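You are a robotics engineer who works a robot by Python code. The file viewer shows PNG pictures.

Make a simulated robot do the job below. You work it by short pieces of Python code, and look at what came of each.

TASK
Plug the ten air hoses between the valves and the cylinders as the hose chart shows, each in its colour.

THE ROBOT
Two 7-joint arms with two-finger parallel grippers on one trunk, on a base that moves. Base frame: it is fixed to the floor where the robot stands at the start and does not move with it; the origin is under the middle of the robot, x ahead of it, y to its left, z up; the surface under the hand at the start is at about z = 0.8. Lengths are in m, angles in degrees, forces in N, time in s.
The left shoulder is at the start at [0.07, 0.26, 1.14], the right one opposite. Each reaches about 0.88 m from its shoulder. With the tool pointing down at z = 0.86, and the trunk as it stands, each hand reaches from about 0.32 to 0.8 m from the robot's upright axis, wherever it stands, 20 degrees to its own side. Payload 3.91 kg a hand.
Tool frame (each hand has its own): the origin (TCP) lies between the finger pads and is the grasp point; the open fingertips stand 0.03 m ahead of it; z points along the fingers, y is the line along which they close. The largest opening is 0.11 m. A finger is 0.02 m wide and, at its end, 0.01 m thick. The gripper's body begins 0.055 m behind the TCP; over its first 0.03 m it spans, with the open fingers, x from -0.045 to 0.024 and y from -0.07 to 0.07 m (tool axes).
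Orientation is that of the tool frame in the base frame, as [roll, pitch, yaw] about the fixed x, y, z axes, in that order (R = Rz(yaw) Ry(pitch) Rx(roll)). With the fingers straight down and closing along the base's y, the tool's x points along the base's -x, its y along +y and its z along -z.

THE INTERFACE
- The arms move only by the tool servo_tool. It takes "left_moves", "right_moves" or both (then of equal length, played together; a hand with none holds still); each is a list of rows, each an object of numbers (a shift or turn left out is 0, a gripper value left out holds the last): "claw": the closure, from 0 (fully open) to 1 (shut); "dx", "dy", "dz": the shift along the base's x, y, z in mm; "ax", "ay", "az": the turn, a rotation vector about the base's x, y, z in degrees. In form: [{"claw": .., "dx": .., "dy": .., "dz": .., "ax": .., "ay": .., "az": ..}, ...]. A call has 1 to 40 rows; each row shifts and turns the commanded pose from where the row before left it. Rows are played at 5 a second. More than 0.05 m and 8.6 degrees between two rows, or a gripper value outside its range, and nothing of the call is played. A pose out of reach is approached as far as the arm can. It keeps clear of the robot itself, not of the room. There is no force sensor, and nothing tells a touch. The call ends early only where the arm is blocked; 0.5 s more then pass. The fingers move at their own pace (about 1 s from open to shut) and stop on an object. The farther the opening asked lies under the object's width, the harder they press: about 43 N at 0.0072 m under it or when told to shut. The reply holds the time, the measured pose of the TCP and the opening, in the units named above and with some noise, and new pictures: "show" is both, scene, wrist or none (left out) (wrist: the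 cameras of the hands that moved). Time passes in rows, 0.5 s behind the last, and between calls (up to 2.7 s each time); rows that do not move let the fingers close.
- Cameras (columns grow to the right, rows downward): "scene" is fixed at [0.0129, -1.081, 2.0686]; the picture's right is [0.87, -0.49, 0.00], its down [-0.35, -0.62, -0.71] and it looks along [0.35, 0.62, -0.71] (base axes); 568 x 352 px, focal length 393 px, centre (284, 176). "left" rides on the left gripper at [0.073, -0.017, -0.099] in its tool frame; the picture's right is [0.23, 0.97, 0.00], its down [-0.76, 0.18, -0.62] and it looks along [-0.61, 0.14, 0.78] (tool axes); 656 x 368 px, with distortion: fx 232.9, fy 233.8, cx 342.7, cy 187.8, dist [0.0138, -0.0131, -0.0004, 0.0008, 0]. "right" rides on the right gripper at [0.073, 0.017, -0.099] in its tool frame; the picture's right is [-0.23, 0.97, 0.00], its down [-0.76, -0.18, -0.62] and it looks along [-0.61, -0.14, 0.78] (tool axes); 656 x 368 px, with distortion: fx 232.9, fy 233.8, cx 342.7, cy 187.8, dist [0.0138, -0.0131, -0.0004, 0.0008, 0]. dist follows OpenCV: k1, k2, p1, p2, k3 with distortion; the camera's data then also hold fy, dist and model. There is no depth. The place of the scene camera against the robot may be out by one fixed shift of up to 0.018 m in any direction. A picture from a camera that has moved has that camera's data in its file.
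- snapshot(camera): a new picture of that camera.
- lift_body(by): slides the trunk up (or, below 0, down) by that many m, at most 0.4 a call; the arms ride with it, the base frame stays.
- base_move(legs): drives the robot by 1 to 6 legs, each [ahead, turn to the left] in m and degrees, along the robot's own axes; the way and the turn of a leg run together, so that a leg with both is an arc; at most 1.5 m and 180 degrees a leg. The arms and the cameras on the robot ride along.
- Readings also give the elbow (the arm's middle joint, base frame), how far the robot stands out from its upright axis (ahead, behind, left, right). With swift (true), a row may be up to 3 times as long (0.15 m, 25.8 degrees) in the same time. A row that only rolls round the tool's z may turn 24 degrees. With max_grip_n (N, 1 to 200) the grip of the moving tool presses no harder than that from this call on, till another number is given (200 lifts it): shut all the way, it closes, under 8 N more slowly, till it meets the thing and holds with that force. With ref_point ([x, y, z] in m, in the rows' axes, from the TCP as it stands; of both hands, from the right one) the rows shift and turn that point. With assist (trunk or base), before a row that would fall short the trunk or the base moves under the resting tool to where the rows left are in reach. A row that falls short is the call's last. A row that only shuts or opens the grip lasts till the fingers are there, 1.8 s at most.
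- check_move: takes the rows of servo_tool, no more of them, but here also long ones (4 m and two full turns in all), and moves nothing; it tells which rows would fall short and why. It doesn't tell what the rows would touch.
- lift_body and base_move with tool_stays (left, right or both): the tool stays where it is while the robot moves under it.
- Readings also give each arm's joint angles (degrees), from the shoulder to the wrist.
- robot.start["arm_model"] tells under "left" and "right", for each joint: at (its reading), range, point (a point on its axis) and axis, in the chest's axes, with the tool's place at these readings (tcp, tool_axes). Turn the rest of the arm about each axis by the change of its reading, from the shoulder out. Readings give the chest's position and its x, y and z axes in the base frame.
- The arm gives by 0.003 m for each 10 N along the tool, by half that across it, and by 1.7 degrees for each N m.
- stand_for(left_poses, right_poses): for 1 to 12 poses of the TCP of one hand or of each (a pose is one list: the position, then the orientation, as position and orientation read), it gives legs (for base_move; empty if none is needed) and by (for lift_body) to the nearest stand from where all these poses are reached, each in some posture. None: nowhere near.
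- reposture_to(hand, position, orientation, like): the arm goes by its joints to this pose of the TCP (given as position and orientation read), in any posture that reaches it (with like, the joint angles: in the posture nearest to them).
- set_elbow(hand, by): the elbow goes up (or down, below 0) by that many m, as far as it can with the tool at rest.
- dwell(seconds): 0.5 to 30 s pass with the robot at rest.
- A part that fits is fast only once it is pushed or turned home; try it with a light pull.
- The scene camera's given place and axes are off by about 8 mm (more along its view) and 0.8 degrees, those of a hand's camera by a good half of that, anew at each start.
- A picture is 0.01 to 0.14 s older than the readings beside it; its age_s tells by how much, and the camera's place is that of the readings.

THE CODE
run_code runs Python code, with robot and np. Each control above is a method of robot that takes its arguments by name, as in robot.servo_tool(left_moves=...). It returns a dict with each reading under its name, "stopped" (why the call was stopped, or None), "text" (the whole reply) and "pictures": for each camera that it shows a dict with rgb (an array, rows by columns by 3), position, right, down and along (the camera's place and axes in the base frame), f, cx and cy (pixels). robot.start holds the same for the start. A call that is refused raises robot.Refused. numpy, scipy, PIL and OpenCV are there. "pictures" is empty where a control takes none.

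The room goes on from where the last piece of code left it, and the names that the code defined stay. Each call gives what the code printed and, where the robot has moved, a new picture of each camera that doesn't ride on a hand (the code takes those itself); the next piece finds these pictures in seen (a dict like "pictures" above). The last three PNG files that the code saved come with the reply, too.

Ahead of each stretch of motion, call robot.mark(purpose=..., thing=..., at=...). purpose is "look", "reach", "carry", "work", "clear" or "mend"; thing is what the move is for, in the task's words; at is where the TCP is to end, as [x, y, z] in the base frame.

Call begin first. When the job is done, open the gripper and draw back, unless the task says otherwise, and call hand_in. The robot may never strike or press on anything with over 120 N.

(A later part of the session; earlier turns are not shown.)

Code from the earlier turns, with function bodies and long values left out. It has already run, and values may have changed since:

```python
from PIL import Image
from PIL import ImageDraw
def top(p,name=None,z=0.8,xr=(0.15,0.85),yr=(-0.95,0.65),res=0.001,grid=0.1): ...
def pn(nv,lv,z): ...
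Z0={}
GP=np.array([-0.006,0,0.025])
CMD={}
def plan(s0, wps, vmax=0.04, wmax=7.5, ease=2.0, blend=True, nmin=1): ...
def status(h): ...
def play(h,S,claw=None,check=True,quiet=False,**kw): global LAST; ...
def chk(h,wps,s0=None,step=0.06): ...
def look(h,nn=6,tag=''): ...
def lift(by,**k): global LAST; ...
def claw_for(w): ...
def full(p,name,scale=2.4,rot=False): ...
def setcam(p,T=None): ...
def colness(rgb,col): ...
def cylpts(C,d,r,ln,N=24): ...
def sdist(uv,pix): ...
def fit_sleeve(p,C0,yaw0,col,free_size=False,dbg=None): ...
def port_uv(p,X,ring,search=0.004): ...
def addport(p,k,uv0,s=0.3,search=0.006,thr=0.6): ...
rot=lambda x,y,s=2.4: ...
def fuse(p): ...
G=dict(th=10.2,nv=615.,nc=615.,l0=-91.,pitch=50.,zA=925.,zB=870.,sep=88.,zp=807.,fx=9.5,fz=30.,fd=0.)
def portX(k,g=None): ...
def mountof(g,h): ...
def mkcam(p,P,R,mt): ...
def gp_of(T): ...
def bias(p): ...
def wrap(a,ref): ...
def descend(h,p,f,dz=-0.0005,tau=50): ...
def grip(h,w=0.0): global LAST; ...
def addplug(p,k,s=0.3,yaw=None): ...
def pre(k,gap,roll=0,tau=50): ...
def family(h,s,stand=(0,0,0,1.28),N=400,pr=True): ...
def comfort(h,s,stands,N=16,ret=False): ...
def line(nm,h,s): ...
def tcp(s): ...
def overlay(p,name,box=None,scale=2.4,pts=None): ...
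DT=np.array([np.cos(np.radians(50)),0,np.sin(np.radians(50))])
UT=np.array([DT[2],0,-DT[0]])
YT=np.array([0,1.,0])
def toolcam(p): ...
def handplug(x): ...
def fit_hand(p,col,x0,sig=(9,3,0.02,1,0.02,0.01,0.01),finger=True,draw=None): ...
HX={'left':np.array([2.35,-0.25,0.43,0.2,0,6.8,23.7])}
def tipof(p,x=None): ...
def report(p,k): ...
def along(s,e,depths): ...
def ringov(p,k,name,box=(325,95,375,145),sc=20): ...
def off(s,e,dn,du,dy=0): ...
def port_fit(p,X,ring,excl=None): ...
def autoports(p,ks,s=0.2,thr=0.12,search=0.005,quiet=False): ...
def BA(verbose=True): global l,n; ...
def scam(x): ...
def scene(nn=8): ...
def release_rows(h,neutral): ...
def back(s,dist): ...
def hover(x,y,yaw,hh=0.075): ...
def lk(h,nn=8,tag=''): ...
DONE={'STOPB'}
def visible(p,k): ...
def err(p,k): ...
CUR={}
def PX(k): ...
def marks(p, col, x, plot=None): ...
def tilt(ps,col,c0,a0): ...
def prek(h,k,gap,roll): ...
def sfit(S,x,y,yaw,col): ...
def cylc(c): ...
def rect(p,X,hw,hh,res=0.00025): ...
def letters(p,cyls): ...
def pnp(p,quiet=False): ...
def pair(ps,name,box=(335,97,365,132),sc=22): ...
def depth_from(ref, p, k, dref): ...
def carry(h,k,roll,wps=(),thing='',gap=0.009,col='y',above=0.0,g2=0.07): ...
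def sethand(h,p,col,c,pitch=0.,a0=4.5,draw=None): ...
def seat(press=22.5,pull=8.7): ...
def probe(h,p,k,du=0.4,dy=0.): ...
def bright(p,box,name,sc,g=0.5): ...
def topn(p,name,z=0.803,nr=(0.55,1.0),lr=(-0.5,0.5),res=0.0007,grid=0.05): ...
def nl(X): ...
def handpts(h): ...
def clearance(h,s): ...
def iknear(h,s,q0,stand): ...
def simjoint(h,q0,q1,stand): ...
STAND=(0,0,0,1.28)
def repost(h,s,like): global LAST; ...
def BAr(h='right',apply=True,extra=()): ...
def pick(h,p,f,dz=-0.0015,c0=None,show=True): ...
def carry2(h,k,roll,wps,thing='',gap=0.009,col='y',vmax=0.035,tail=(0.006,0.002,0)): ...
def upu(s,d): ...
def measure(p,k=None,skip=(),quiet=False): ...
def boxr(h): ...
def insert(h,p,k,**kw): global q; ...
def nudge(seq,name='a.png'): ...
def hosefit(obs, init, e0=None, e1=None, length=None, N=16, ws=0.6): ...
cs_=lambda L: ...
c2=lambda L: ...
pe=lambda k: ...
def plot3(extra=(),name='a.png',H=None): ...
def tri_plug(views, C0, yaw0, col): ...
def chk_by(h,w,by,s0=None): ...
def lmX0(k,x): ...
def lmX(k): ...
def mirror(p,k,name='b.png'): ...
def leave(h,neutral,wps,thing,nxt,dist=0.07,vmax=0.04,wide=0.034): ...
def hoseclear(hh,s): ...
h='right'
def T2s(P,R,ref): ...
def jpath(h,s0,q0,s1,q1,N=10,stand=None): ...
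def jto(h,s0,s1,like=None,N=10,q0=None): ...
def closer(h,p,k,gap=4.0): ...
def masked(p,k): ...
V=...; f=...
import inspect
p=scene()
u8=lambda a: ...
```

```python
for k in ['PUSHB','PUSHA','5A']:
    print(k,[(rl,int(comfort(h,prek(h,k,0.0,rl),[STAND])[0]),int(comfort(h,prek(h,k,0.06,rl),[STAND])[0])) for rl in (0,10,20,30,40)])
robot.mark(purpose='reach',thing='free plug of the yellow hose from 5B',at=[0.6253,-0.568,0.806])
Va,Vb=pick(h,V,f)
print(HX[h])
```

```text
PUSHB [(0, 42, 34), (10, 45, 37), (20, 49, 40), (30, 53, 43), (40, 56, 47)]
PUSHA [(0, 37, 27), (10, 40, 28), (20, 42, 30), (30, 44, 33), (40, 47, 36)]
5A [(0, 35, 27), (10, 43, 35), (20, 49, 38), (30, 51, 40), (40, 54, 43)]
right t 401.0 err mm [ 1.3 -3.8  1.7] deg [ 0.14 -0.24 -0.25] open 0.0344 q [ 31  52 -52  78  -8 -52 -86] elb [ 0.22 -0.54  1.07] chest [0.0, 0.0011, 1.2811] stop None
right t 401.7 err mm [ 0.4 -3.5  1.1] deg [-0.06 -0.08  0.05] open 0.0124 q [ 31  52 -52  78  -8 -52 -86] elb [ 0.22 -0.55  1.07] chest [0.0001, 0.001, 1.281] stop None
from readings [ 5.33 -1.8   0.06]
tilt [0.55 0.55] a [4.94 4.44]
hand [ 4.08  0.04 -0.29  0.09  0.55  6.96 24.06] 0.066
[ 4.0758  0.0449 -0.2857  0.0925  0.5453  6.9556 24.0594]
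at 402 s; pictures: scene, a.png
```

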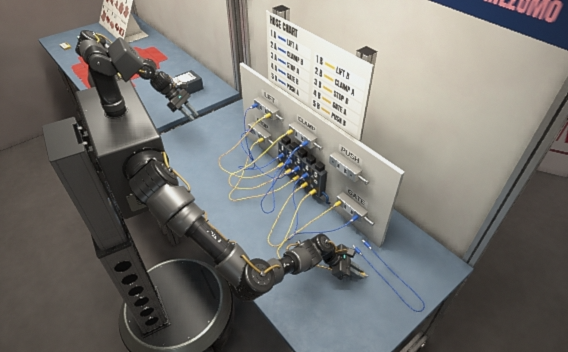

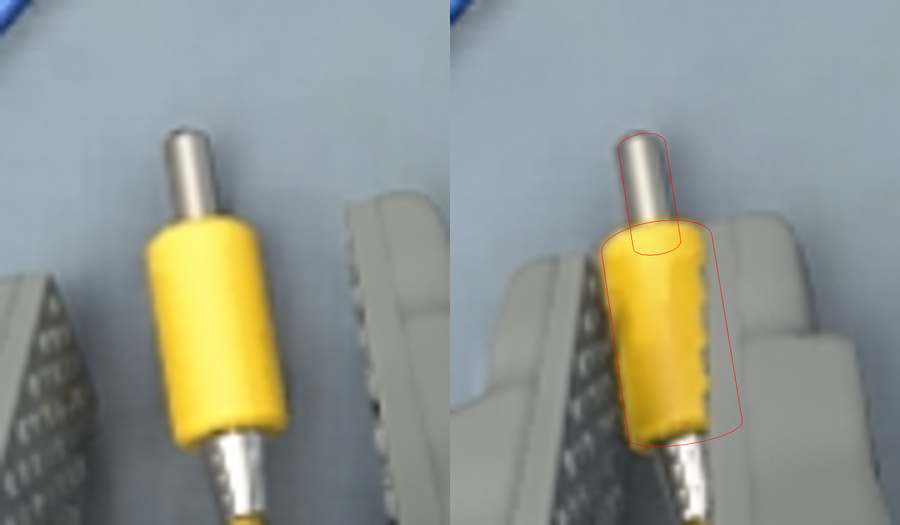

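```python
rl=25
print(prek(h,'PUSHB',0.06,rl))
wps=[[0.595,-0.55,0.88,-33,50,2],[0.56,-0.47,1.02,-12,50,14],prek(h,'PUSHB',0.06,rl)]
V2=carry2(h,'PUSHB',rl,wps,'yellow hose from 5B to PUSH B',col='y')
```

```text
[ 0.606  -0.368   1.0893 10.0744 49.4547 25.    ]
right t 405.4 err mm [ 1.8 -1.6 -0.4] deg [-0.14  0.17 -0.36] open 0.0123 q [ 54  58 -35  98 -60 -13 -68] elb [ 0.26 -0.57  1.17] chest [-0.0003, -0.0006, 1.2808] stop None
187 ['PUSHA[-1.3 -0. ]q0.06r3.38', 'PUSHB[-1.6  0.1]q0.07r3.37']
   ['A@PUSH[-1.3  0. ]0.98', 'B@PUSH[-1.5  0.1]0.99']
   pnp e [ 0.11 -0.82 -0.59 -0.05 -0.    0.05] n 4 rms 0.41 sd_u 0.3
hand [ 4.07 -0.04 -0.29  0.08  0.55  6.95 24.19] 0.063
PUSHB port-tip n 6.81 u -0.19 y -3.81 | axis l -0.31 z -0.19
at 406 s; pictures: scene, a.png, b.png
```

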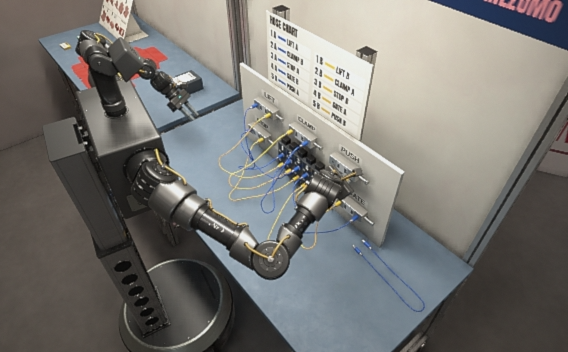

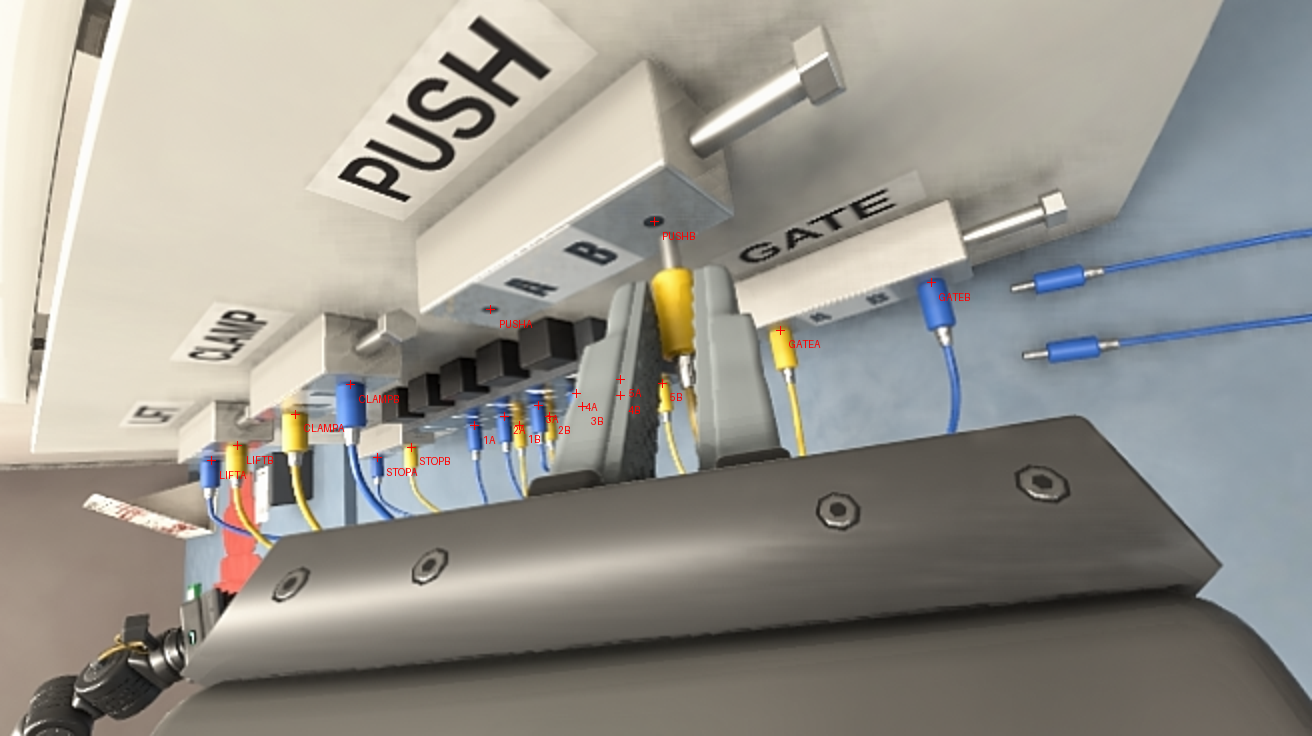

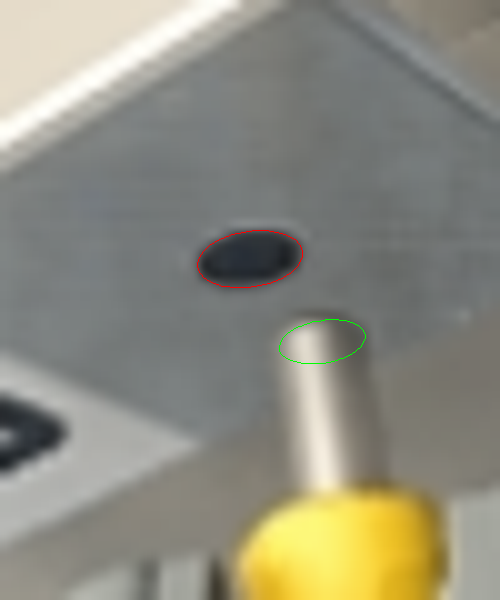

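```python
V2=closer(h,V2,'PUSHB',4.5)
masked(V2,'PUSHB')
ringov(V2,'PUSHB','b.png',(310,90,356,136),12)
```

```text
PUSHB port-tip n 6.81 u -0.19 y -3.81 | axis l -0.31 z -0.19
right t 406.4 err mm [ 1.9 -2.3  0.1] deg [-0.14  0.17 -0.36] open 0.0123 q [ 55  57 -36  98 -60 -14 -67] elb [ 0.27 -0.57  1.17] chest [-0.0003, -0.0006, 1.2808] stop None
   ['A@PUSH[-1.3 -0.6]0.98', 'B@PUSH[-1.1 -0.7]0.99']
   pnp e [-0.08  0.09 -1.22 -0.11 -0.01  0.08] n 4 rms 0.52 sd_u 0.38
PUSHB port-tip n 4.56 u 0.40 y 0.93 | axis l -0.28 z -0.19
masked [0.01 0.03] 0.07
   pnp e [-0.07  0.09 -1.2  -0.12 -0.01  0.08] n 4 rms 0.5 sd_u 0.35
PUSHB port-tip n 4.56 u 0.38 y 0.93 | axis l -0.28 z -0.19
at 406 s; pictures: scene, b.png
```

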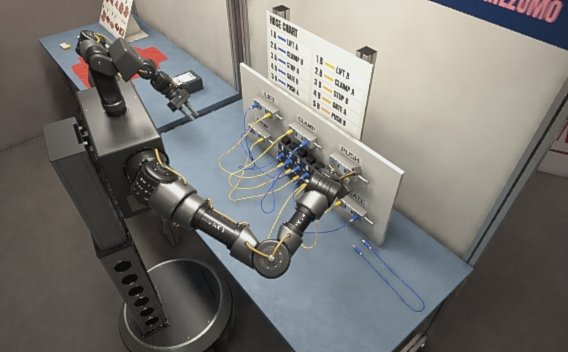

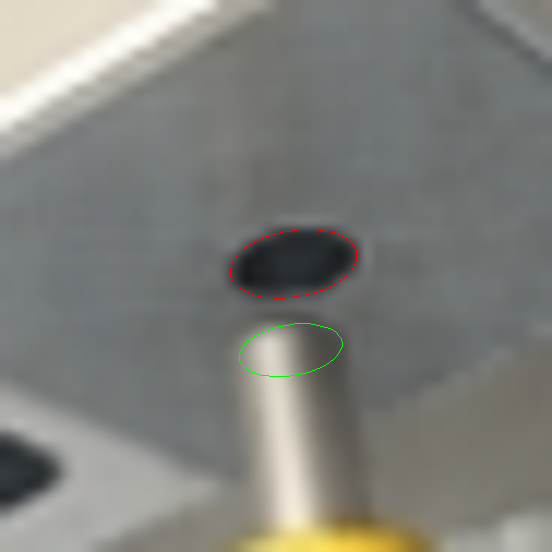

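```python
ok=insert(h,V2,'PUSHB',du=0.25,dy=-0.15)
print(ok)
```

```text
PUSHB port-tip n 4.56 u 0.38 y 0.93 | axis l -0.28 z -0.19
right t 407.7 err mm [ 0.6 -3.  -0.2] deg [-0.09  0.37 -0.16] open 0.0123 q [ 56  56 -36  96 -61 -13 -68] elb [ 0.27 -0.56  1.17] chest [-0.0007, 0.0002, 1.2809] stop None
   ['A@PUSH[-1.4 -0.3]0.97', 'B@PUSH[-1.3 -0.4]0.95']
   pnp e [-0.   -0.14 -1.14 -0.05 -0.    0.02] n 3 rms 0.29 sd_u 0.43
PUSHB port-tip n -3.09 u -0.41 y -0.33 | axis l -0.15 z -0.37
   ['A@PUSH[-0.3  0.4]0.95', 'B@PUSH rej0.58']
   pnp e [ 0.27 -0.39  0.09  0.02  0.   -0.01] n 2 rms 0.63 sd_u 0.59
PUSHB port-tip n -12.99 u -0.23 y -0.39 | axis l 0.42 z -0.72
right t 410.1 err mm [ 6.4 -1.  -1.5] deg [-0.11 -0.25 -0.02] open 0.0123 q [ 56  55 -36  95 -60 -14 -70] elb [ 0.28 -0.56  1.17] chest [0.0024, -0.0006, 1.2813] stop None
   ['A@PUSH[-0.2 -0. ]0.96', 'B@PUSH rej0.56']
   pnp e [-0.03 -0.2  -0.    0.01  0.   -0.  ] n 2 rms 0.33 sd_u 0.57
PUSHB port-tip n -13.07 u -0.34 y -0.30 | axis l -0.13 z 0.20
depth pressed 12.99 pulled 13.07 HOLDS
True
at 410 s; pictures: scene, c.png
```

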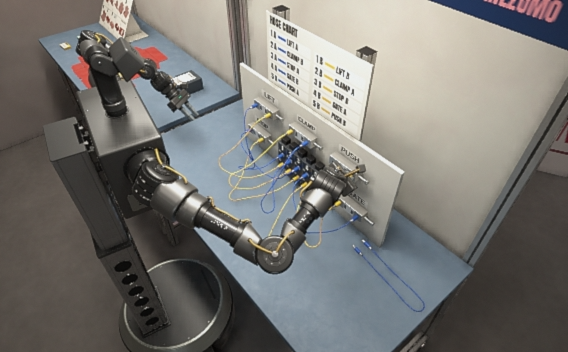

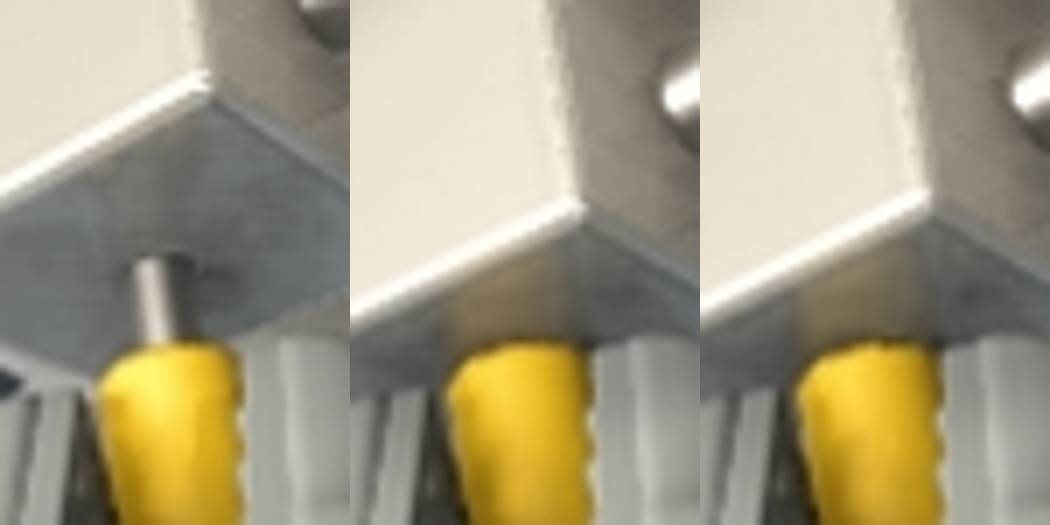

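```python
p=scene()
top(p,'a.png',z=0.803,xr=(0.15,0.9),yr=(-0.95,0.0),res=0.001)
top(V,'b.png',z=0.803,xr=(0.5,0.85),yr=(-0.85,-0.35),res=0.0006)
top(V2,'c.png',z=0.803,xr=(0.5,0.85),yr=(-0.85,-0.35),res=0.0006)
print(GP,DT,YT,UT)
```

```text
[-0.006  0.     0.025] [0.6428 0.     0.766 ] [0. 1. 0.] [ 0.766   0.     -0.6428]
at 410 s; pictures: a.png, b.png, c.png
```

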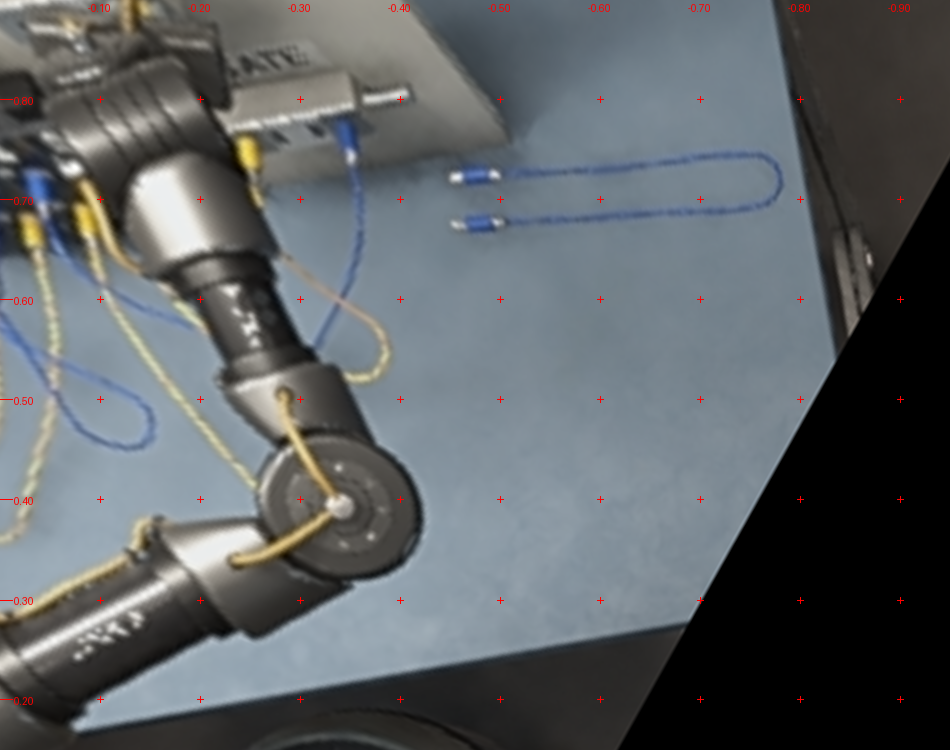

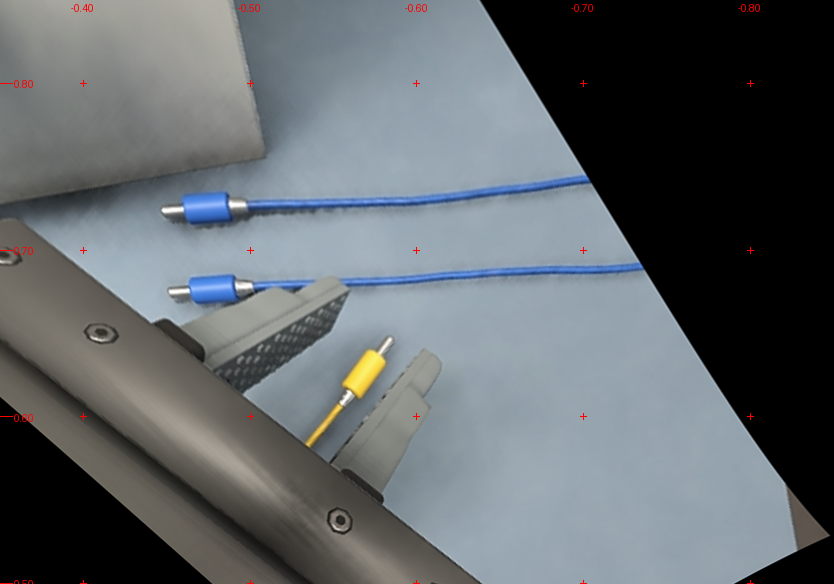

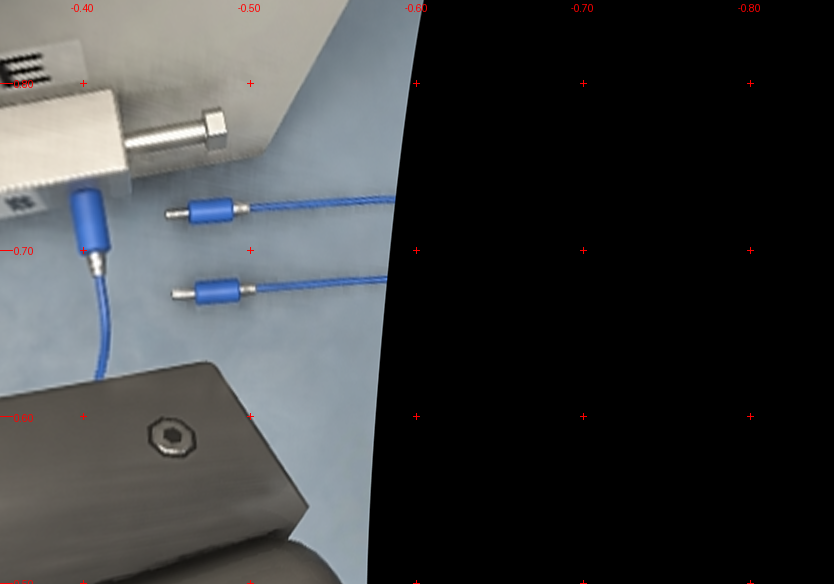

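```python
zp=G['zp']/1e3
for (x,y) in [(0.686,-0.66),(0.688,-0.70),(0.69,-0.73),(0.692,-0.75)]:
    print((x,y),[(hd,tau,int(comfort(h,[x,y,zp,hd,tau,0],[STAND])[0])) for hd in (-45,-60,-75) for tau in (42,50,60)])
for (x,y) in [(0.55,-0.70),(0.45,-0.69),(0.35,-0.67),(0.30,-0.66)]:
    print((x,y),[(hd,tau,int(comfort(h,[x,y,zp,hd,tau,0],[STAND])[0])) for hd in (-70,-100,-130,-150) for tau in (50,65,80)])
print(Z0[h][4])
```

```text
(0.686, -0.66) [(-45, 42, 21), (-45, 50, 30), (-45, 60, 32), (-60, 42, 8), (-60, 50, 18), (-60, 60, 19), (-75, 42, -1), (-75, 50, -1), (-75, 60, -1)]
(0.688, -0.7) [(-45, 42, -1), (-45, 50, 13), (-45, 60, 18), (-60, 42, -1), (-60, 50, -1), (-60, 60, -1), (-75, 42, -1), (-75, 50, -1), (-75, 60, -1)]
(0.69, -0.73) [(-45, 42, -1), (-45, 50, -1), (-45, 60, -1), (-60, 42, -1), (-60, 50, -1), (-60, 60, -1), (-75, 42, -1), (-75, 50, -1), (-75, 60, -1)]
(0.692, -0.75) [(-45, 42, -1), (-45, 50, -1), (-45, 60, -1), (-60, 42, -1), (-60, 50, -1), (-60, 60, -1), (-75, 42, -1), (-75, 50, -1), (-75, 60, -1)]
(0.55, -0.7) [(-70, 50, 40), (-70, 65, 25), (-70, 80, 27), (-100, 50, 20), (-100, 65, 12), (-100, 80, -1), (-130, 50, -1), (-130, 65, -1), (-130, 80, -1), (-150, 50, -1), (-150, 65, -1), (-150, 80, -1)]
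(0.45, -0.69) [(-70, 50, 29), (-70, 65, 25), (-70, 80, 18), (-100, 50, 20), (-100, 65, 18), (-100, 80, 19), (-130, 50, 24), (-130, 65, 5), (-130, 80, -1), (-150, 50, -1), (-150, 65, -1), (-150, 80, -1)]
(0.35, -0.67) [(-70, 50, 19), (-70, 65, 15), (-70, 80, 11), (-100, 50, 13), (-100, 65, 12), (-100, 80, 14), (-130, 50, 22), (-130, 65, 19), (-130, 80, 22), (-150, 50, 17), (-150, 65, 14), (-150, 80, -1)]
(0.3, -0.66) [(-70, 50, 17), (-70, 65, 14), (-70, 80, 12), (-100, 50, 11), (-100, 65, 7), (-100, 80, 13), (-130, 50, 20), (-130, 65, 19), (-130, 80, 20), (-150, 50, 16), (-150, 65, 17), (-150, 80, 9)]
[[ -66.  170.]
 [ -23.  147.]
 [-147.  147.]
 [   2.  144.]
 [ -84.   84.]
 [-115.  115.]
 [-172.  172.]]
at 410 s; pictures: none, as the robot has not moved
```

```python
from scipy.optimize import minimize
from scipy.interpolate import splprep,splev
pts0=np.array([[0.674,-0.455],[0.676,-0.50],[0.682,-0.58],[0.688,-0.68],[0.692,-0.74],[0.700,-0.768],[0.719,-0.781],[0.738,-0.770],[0.745,-0.74],[0.740,-0.68],[0.730,-0.59],[0.725,-0.50],[0.722,-0.45]])
tck,_=splprep(pts0.T,s=0);PP=np.array(splev(np.linspace(0,1,2000),tck)).T;cs=np.r_[0,np.cumsum(np.linalg.norm(np.diff(PP,axis=0),axis=1))]
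NS=48;X0=np.stack([np.interp(np.linspace(0,cs[-1],NS+1),cs,PP[:,j]) for j in range(2)],1);ds=cs[-1]/NS;print('len',cs[-1])
TH0=np.unwrap(np.arctan2(*np.diff(X0,axis=0).T[::-1]))
def simdrag(ypin,path,Lf=0.075,rest=1.0,mp=0.15,kpin=30,nst=30):
    i0=int(np.argmin(np.abs(X0[:NS//2,1]-ypin)));K0=np.diff(TH0)*rest
    EI=np.full(NS-1,Lf**3/ds);EI[:3]*=30;EI[-3:]*=30
    w=np.full(NS+1,ds);w[1:4]+=mp/3;w[-4:-1]+=mp/3
    def pos(th,P):
        D=ds*np.stack([np.cos(th),np.sin(th)],1);X=np.r_[[[0,0]],np.cumsum(D,0)];return X-X[i0]+P
    th=TH0.copy();X=X0.copy();path=np.array(path,float);path[0,:2]=X0[i0]
    path=np.r_[[[*X0[i0],np.degrees(TH0[i0])]],path];out=[X0]
    for a,b in zip(path[:-1],path[1:]):
        m=int(max(3,np.linalg.norm(b[:2]-a[:2])/0.008))
        for t in np.linspace(0,1,m+1)[1:]:
            c=a+(b-a)*t;P=c[:2];hd=np.radians(c[2])
            def E(th):
                Y=pos(th,P);d=Y-X;r=np.sqrt((d*d).sum(1)+(2e-4)**2);k=np.diff(th)-K0
                e=(w*r).sum()+0.5*(EI*k*k).sum()+0.5*kpin*Lf**3/ds*(th[i0]-hd)**2
                F=w[:,None]*d/r[:,None];cF=np.cumsum(F[::-1],0)[::-1][1:].copy();cF[:i0]-=F.sum(0)
                g=ds*(-np.sin(th)*cF[:,0]+np.cos(th)*cF[:,1]);g[1:]+=EI*k;g[:-1]-=EI*k;g[i0]+=kpin*Lf**3/ds*(th[i0]-hd)
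                return e*1e3,g*1e3
            th=minimize(E,th,jac=True,method='L-BFGS-B',options=dict(maxiter=400)).x;X=pos(th,P)
        out.append(X)
    return out
def drawsim(outs,name):
    W=420;im=Image.new('RGB',(W*len(outs[0]),W*len(outs)),(255,255,255));d=ImageDraw.Draw(im)
    for r,row in enumerate(outs):
        for c,o in enumerate(row):
            f_=lambda X:[(c*W+(-0.3-y)*W/0.65,r*W+(0.85-x)*W/0.65) for x,y in X]
            for x in np.arange(0.3,0.85,0.1):
                for y in np.arange(-0.9,-0.35,0.1): u,v=f_([(x,y)])[0];d.ellipse([u-1,v-1,u+1,v+1],fill=(255,0,0))
            d.line(f_([pn(0.656,0,0)[:2],pn(0.656,-0.635,0)[:2]]),fill=(0,0,0),width=3)
            d.line(f_([pn(0.9,-0.9,0)[:2],pn(0.155,-0.9,0)[:2],pn(0.155,0,0)[:2]]),fill=(0,150,0),width=1)
            for X in o[:-1]: d.line(f_(X),fill=(200,200,200))
            X=o[-1];d.line(f_(X),fill=(0,0,255),width=2);d.line(f_(X[:3]),fill=(0,0,255),width=8);d.line(f_(X[-3:]),fill=(0,160,255),width=8)
            yb=np.degrees(np.arctan2(*(X[0]-X[2])[::-1]));ya=np.degrees(np.arctan2(*(X[-1]-X[-3])[::-1]))
            d.text((c*W+4,r*W+4),f'b {X[2].round(2)} {yb:.0f}   a {X[-3].round(2)} {ya:.0f}',fill=(0,0,0))
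    im.save(name)
import time;t0=time.time()
paths=[[[0,0,-48],[0.55,-0.70,-75],[0.33,-0.68,-80]],[[0,0,-48],[0.56,-0.70,-85],[0.45,-0.70,-120],[0.33,-0.68,-150]]]
outs=[[simdrag(-0.69,pa,Lf,rest) for Lf,rest in((0.05,0.0),(0.05,1.0),(0.08,1.0))] for pa in paths]
drawsim(outs,'a.png');print(time.time()-t0)
```

```text
len 0.6840509211188947
5.207057952880859
at 410 s; pictures: a.png
```

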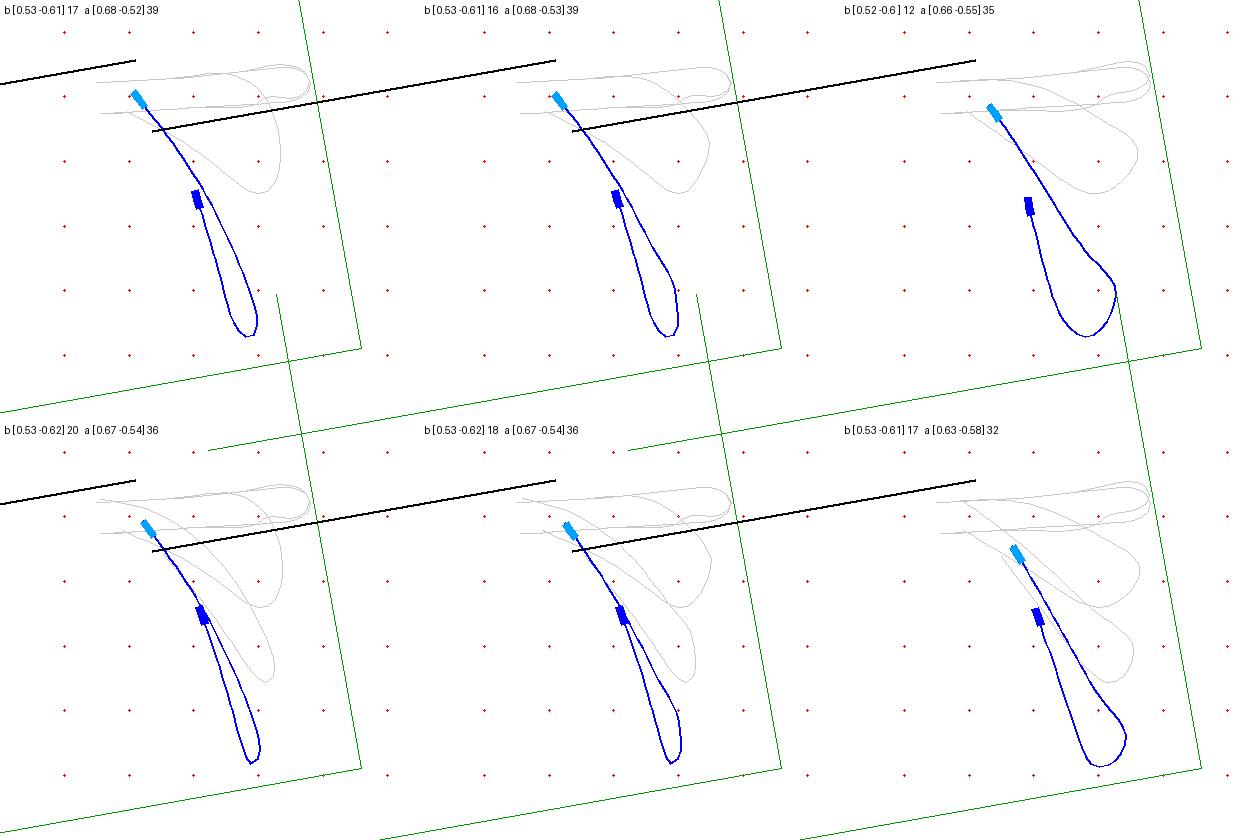

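```python
paths=[[[0,0,-48],[0.55,-0.69,-55],[0.40,-0.67,-55]],[[0,0,-48],[0.55,-0.68,-55],[0.38,-0.62,-55]],[[0,0,-48],[0.55,-0.70,-55],[0.36,-0.72,-55]]]
outs=[[simdrag(-0.69,pa,Lf,rest) for Lf,rest in((0.05,0.0),(0.08,0.0),(0.08,1.0))] for pa in paths]
drawsim(outs,'a.png')
for (x,y,yw) in [(0.58,-0.57,30),(0.6,-0.56,40),(0.55,-0.6,20),(0.67,-0.54,36),(0.70,-0.5,45),(0.71,-0.49,60),(0.68,-0.52,10)]:
    s=[x,y,zp,yw,50,0];print((x,y,yw),int(comfort(h,s,[STAND])[0]),clearance(h,s))
```

```text
(0.58, -0.57, 30) 48 {'panel': np.float64(0.169), 'wall': np.float64(0.361), 'table': np.float64(-0.0)}
(0.6, -0.56, 40) 33 {'panel': np.float64(0.143), 'wall': np.float64(0.337), 'table': np.float64(-0.0)}
(0.55, -0.6, 20) 56 {'panel': np.float64(0.211), 'wall': np.float64(0.4), 'table': np.float64(-0.0)}
(0.67, -0.54, 36) 13 {'panel': np.float64(0.074), 'wall': np.float64(0.265), 'table': np.float64(-0.0)}
(0.7, -0.5, 45) -1 {'panel': np.float64(0.027), 'wall': np.float64(0.226), 'table': np.float64(-0.0)}
(0.71, -0.49, 60) -1 {'panel': np.float64(0.013), 'wall': np.float64(0.212), 'table': np.float64(-0.0)}
(0.68, -0.52, 10) 49 {'panel': np.float64(0.063), 'wall': np.float64(0.262), 'table': np.float64(-0.0)}
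at 410 s; pictures: a.png
```

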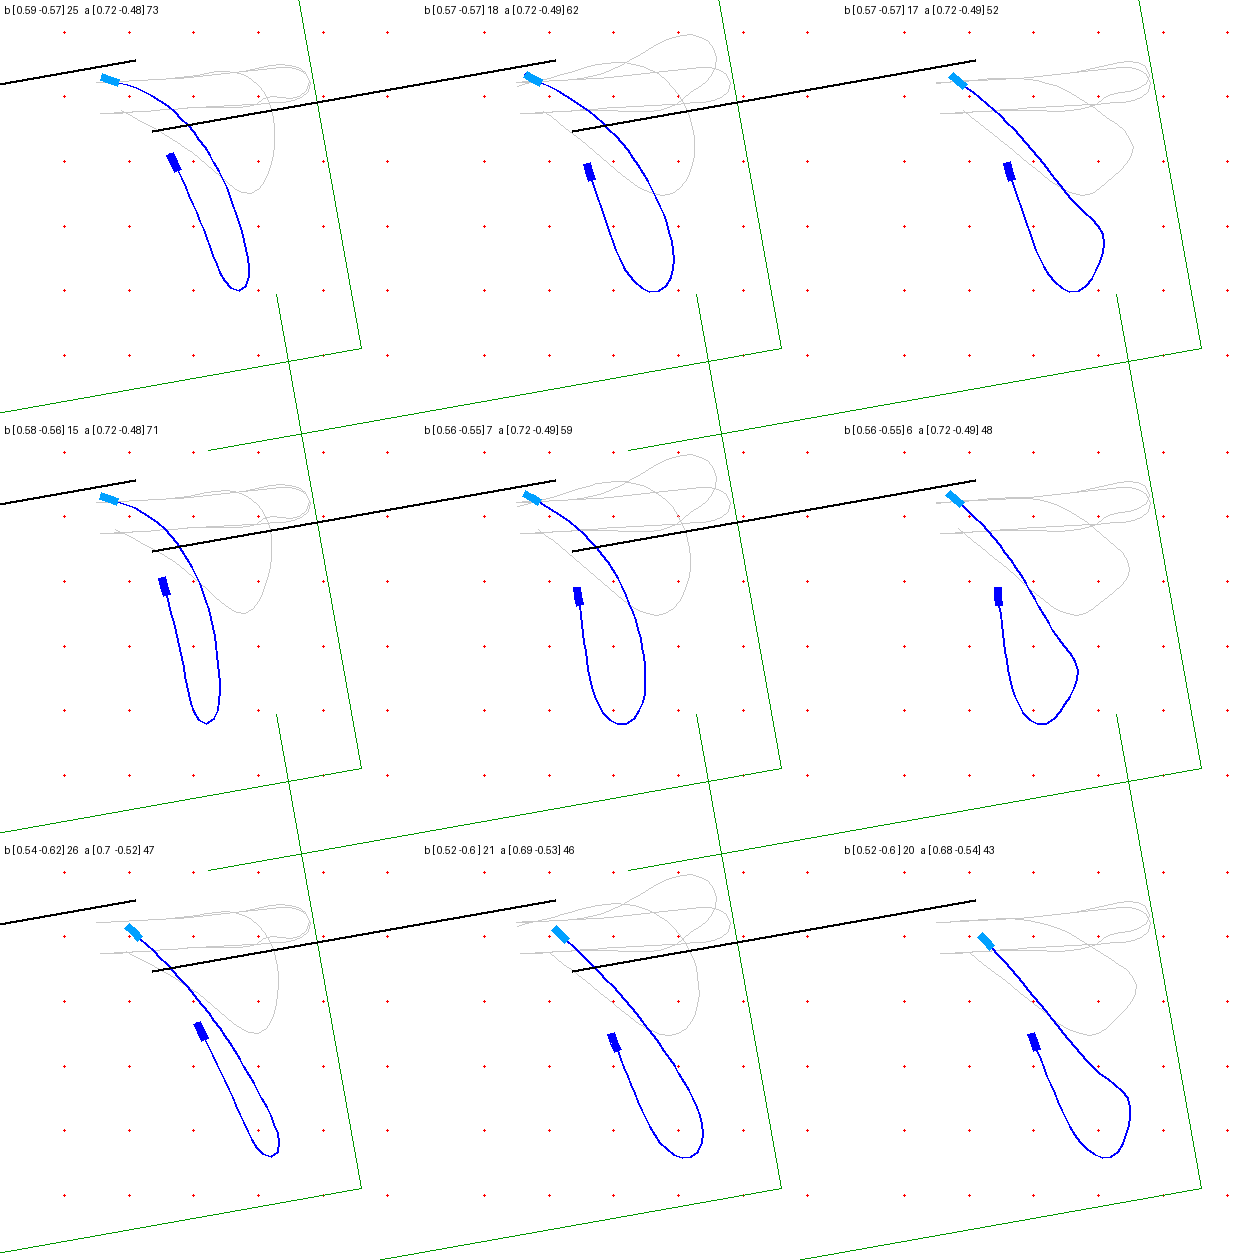

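```python
paths=[[[0,0,-48],[0.55,-0.71,-55],[0.42,-0.69,-55],[0.31,-0.62,-55]],[[0,0,-48],[0.55,-0.73,-55],[0.42,-0.72,-55],[0.33,-0.66,-55],[0.29,-0.56,-55]],[[0,0,-48],[0.55,-0.72,-55],[0.42,-0.72,-55],[0.31,-0.68,-55]]]
outs=[[simdrag(-0.70,pa,Lf,rest) for Lf,rest in((0.05,0.0),(0.08,0.0),(0.08,1.0))] for pa in paths]
drawsim(outs,'a.png')
for (x,y) in [(0.55,-0.72),(0.42,-0.71),(0.31,-0.68),(0.31,-0.62),(0.29,-0.56)]:
    print((x,y),[(hd,tau,int(comfort(h,[x,y,zp,hd,tau,0],[STAND])[0])) for hd in (-30,-45,-60) for tau in (50,60)])
```

```text
(0.55, -0.72) [(-30, 50, 57), (-30, 60, 57), (-45, 50, 51), (-45, 60, 49), (-60, 50, 44), (-60, 60, 34)]
(0.42, -0.71) [(-30, 50, 60), (-30, 60, 53), (-45, 50, 44), (-45, 60, 46), (-60, 50, 32), (-60, 60, 35)]
(0.31, -0.68) [(-30, 50, 43), (-30, 60, 28), (-45, 50, 39), (-45, 60, 27), (-60, 50, 31), (-60, 60, 33)]
(0.31, -0.62) [(-30, 50, 37), (-30, 60, 22), (-45, 50, 31), (-45, 60, 26), (-60, 50, 24), (-60, 60, 16)]
(0.29, -0.56) [(-30, 50, 25), (-30, 60, 21), (-45, 50, 27), (-45, 60, 20), (-60, 50, 6), (-60, 60, 5)]
at 410 s; pictures: a.png
```

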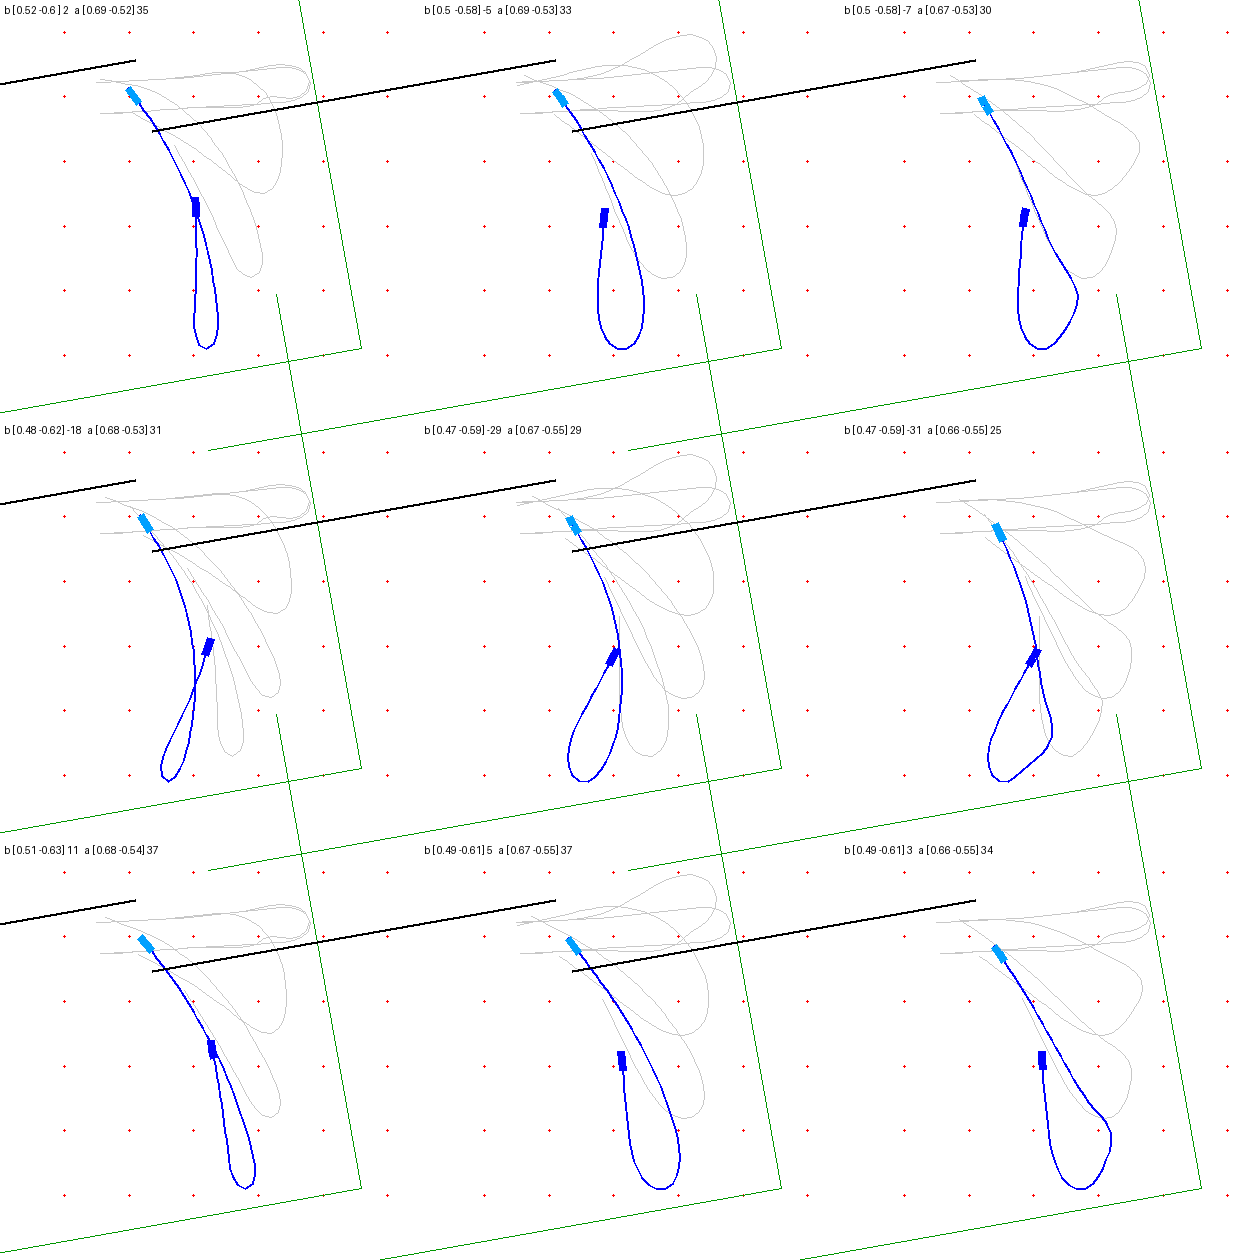

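```python
OPEN=0.034
hv=[0.688-0.012*np.cos(np.radians(48)),-0.69+0.012*np.sin(np.radians(48)),zp+0.055,-48,55,0]
nb=back(CUR['neutral'],0.07);print(nb)
wps=[[0.615,-0.53,1.10,-12,52,14],hv]
print(chk(h,[nb]+wps,step=0.04))
for s in plan(nb,wps,vmax=0.06): print(s.round(3),clearance(h,s))
```

```text
[ 0.6265 -0.3813  1.1322 10.0744 49.4547 25.    ]
every row is in reach
[ 0.626 -0.392  1.13   8.534 49.632 24.233] {'panel': np.float64(0.094), 'wall': np.float64(0.293), 'table': np.float64(0.313)}
[ 0.623 -0.423  1.123  3.904 50.166 21.925] {'panel': np.float64(0.1), 'wall': np.float64(0.299), 'table': np.float64(0.307)}
[ 0.62  -0.465  1.114 -2.294 50.88  18.841] {'panel': np.float64(0.108), 'wall': np.float64(0.307), 'table': np.float64(0.299)}
[ 0.62  -0.504  1.099 -8.577 51.566 15.84 ] {'panel': np.float64(0.113), 'wall': np.float64(0.312), 'table': np.float64(0.285)}
[  0.623  -0.539   1.074 -14.974  52.206  12.986] {'panel': np.float64(0.114), 'wall': np.float64(0.313), 'table': np.float64(0.261)}
[  0.632  -0.57    1.037 -21.491  52.791  10.31 ] {'panel': np.float64(0.111), 'wall': np.float64(0.308), 'table': np.float64(0.226)}
[  0.644  -0.598   0.993 -28.087  53.341   7.744] {'panel': np.float64(0.114), 'wall': np.float64(0.299), 'table': np.float64(0.184)}
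[  0.656  -0.625   0.949 -34.703  53.892   5.171] {'panel': np.float64(0.117), 'wall': np.float64(0.291), 'table': np.float64(0.141)}
[  0.668  -0.653   0.905 -41.341  54.445   2.59 ] {'panel': np.float64(0.111), 'wall': np.float64(0.283), 'table': np.float64(0.098)}
[  0.677  -0.674   0.872 -46.333  54.861   0.648] {'panel': np.float64(0.111), 'wall': np.float64(0.277), 'table': np.float64(0.066)}
[  0.68   -0.681   0.861 -48.     55.      0.   ] {'panel': np.float64(0.112), 'wall': np.float64(0.275), 'table': np.float64(0.055)}
at 410 s; pictures: scene
```

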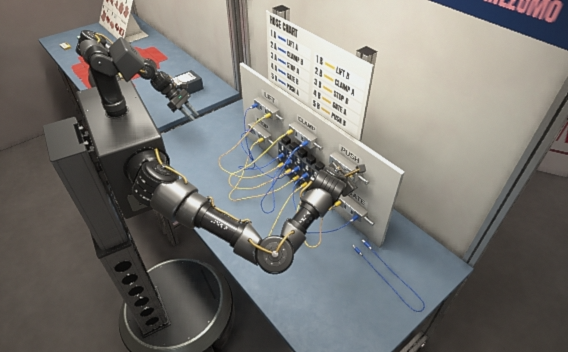

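```python
ok=leave(h,CUR['neutral'],wps,'yellow hose at PUSH B',('reach','last blue hose, to draw it away from the panel',[0.688,-0.69,zp,-48,55,0]),dist=0.07,wide=0.034)
V=lk(h)
Image.fromarray(u8(V['rgb'])).resize((1312,736),Image.LANCZOS).save('a.png')
top(V,'b.png',z=0.802,xr=(0.6,0.8),yr=(-0.82,-0.6),res=0.0003,grid=0.02)
print(bias(V))
```

```text
right t 414.5 err mm [ 0.8 -2.2  0.9] deg [0.04 0.11 0.02] open 0.0343 q [ 44  47 -51  52  -9 -44 -90] elb [ 0.28 -0.52  1.1 ] chest [-0.0002, -0.0004, 1.2786] stop None
[ 0.0008 -0.0024  0.0002]
at 415 s; pictures: scene, a.png, b.png
```

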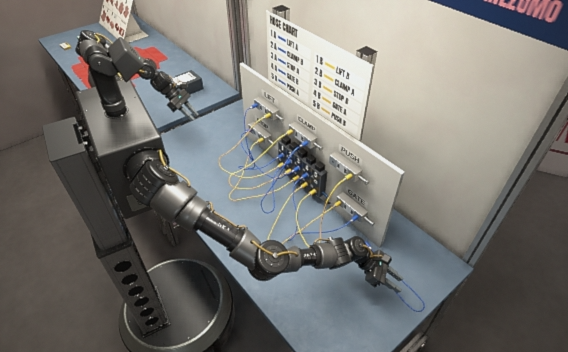

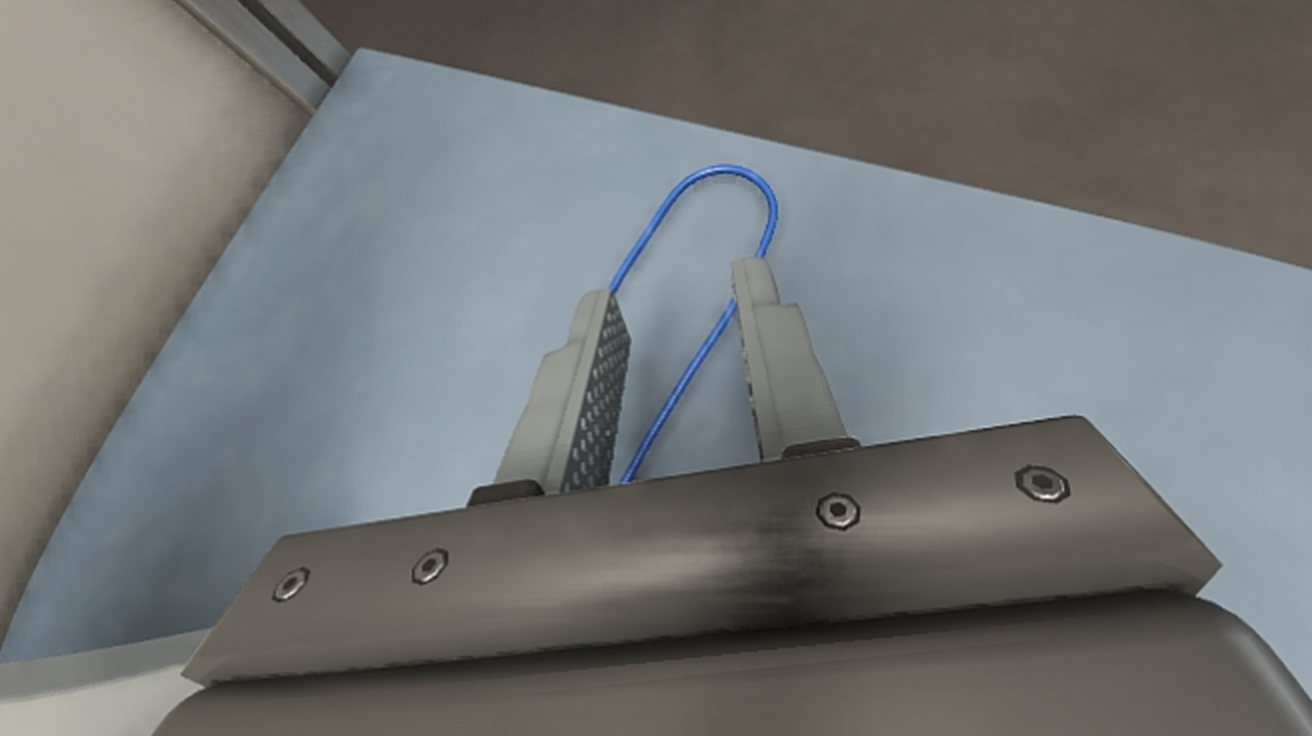

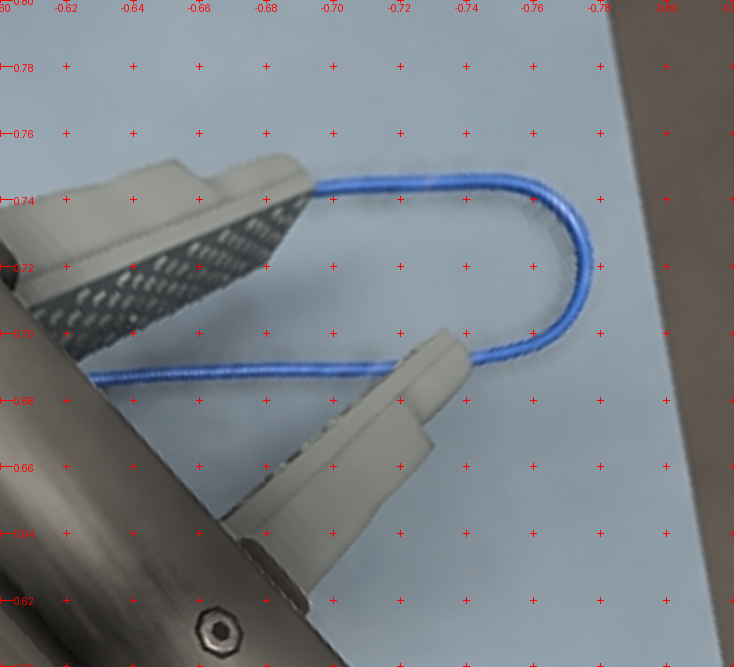

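```python
tg=np.array([0.6884,-0.699,zp-0.0018,-48,55,0])
w1=tg+[0,0,0.022,0,0,0];w2=tg+[0,0,0.003,0,0,0]
dr=[[0.675,-0.70,zp+0.008,-48,55,0],[0.55,-0.703,zp+0.01,-52,53,0],[0.42,-0.685,zp+0.01,-52,52,0],[0.335,-0.655,zp+0.008,-50,50,0]]
t=chk(h,[w1,tg]+dr,step=0.03);print(t)
if 'every row' in t:
    S=np.r_[plan(CMD[h],[w1,w2],vmax=0.022),[tg]]
    play(h,S);a=lk(h,4);grip(h);b=lk(h,4)
    pair([a,b],'a.png',(280,80,400,200))
```

```text
every row is in reach
right t 416.1 err mm [ 1.7 -2.9  1.7] deg [-0.22 -0.2   0.2 ] open 0.0343 q [ 50  36 -56  22  -3 -26 -94] elb [ 0.33 -0.46  1.08] chest [-0.0003, 0.0003, 1.2816] stop None
right t 416.9 err mm [ 2.5 -0.3  2.1] deg [0.15 0.13 0.3 ] open 0.0003 q [ 50  35 -56  21  -3 -26 -94] elb [ 0.33 -0.46  1.09] chest [-0.0008, 0.0004, 1.2815] stop None
at 417 s; pictures: scene
```

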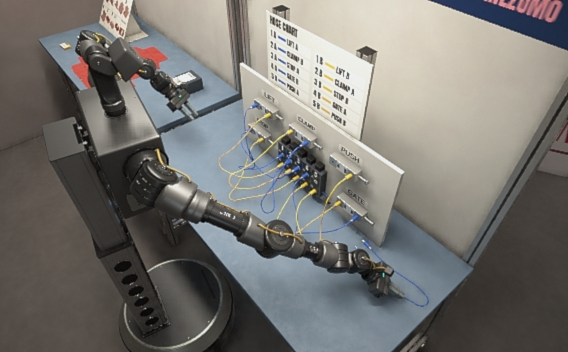

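```python
ims=[Image.fromarray(u8(p['rgb'][20:230,240:440])).resize((700,735),Image.BICUBIC) for p in (a,b)]
im=Image.new('RGB',(1400,735));im.paste(ims[0],(0,0));im.paste(ims[1],(700,0));im.save('d.png')
```

```text
at 417 s; pictures: d.png
```

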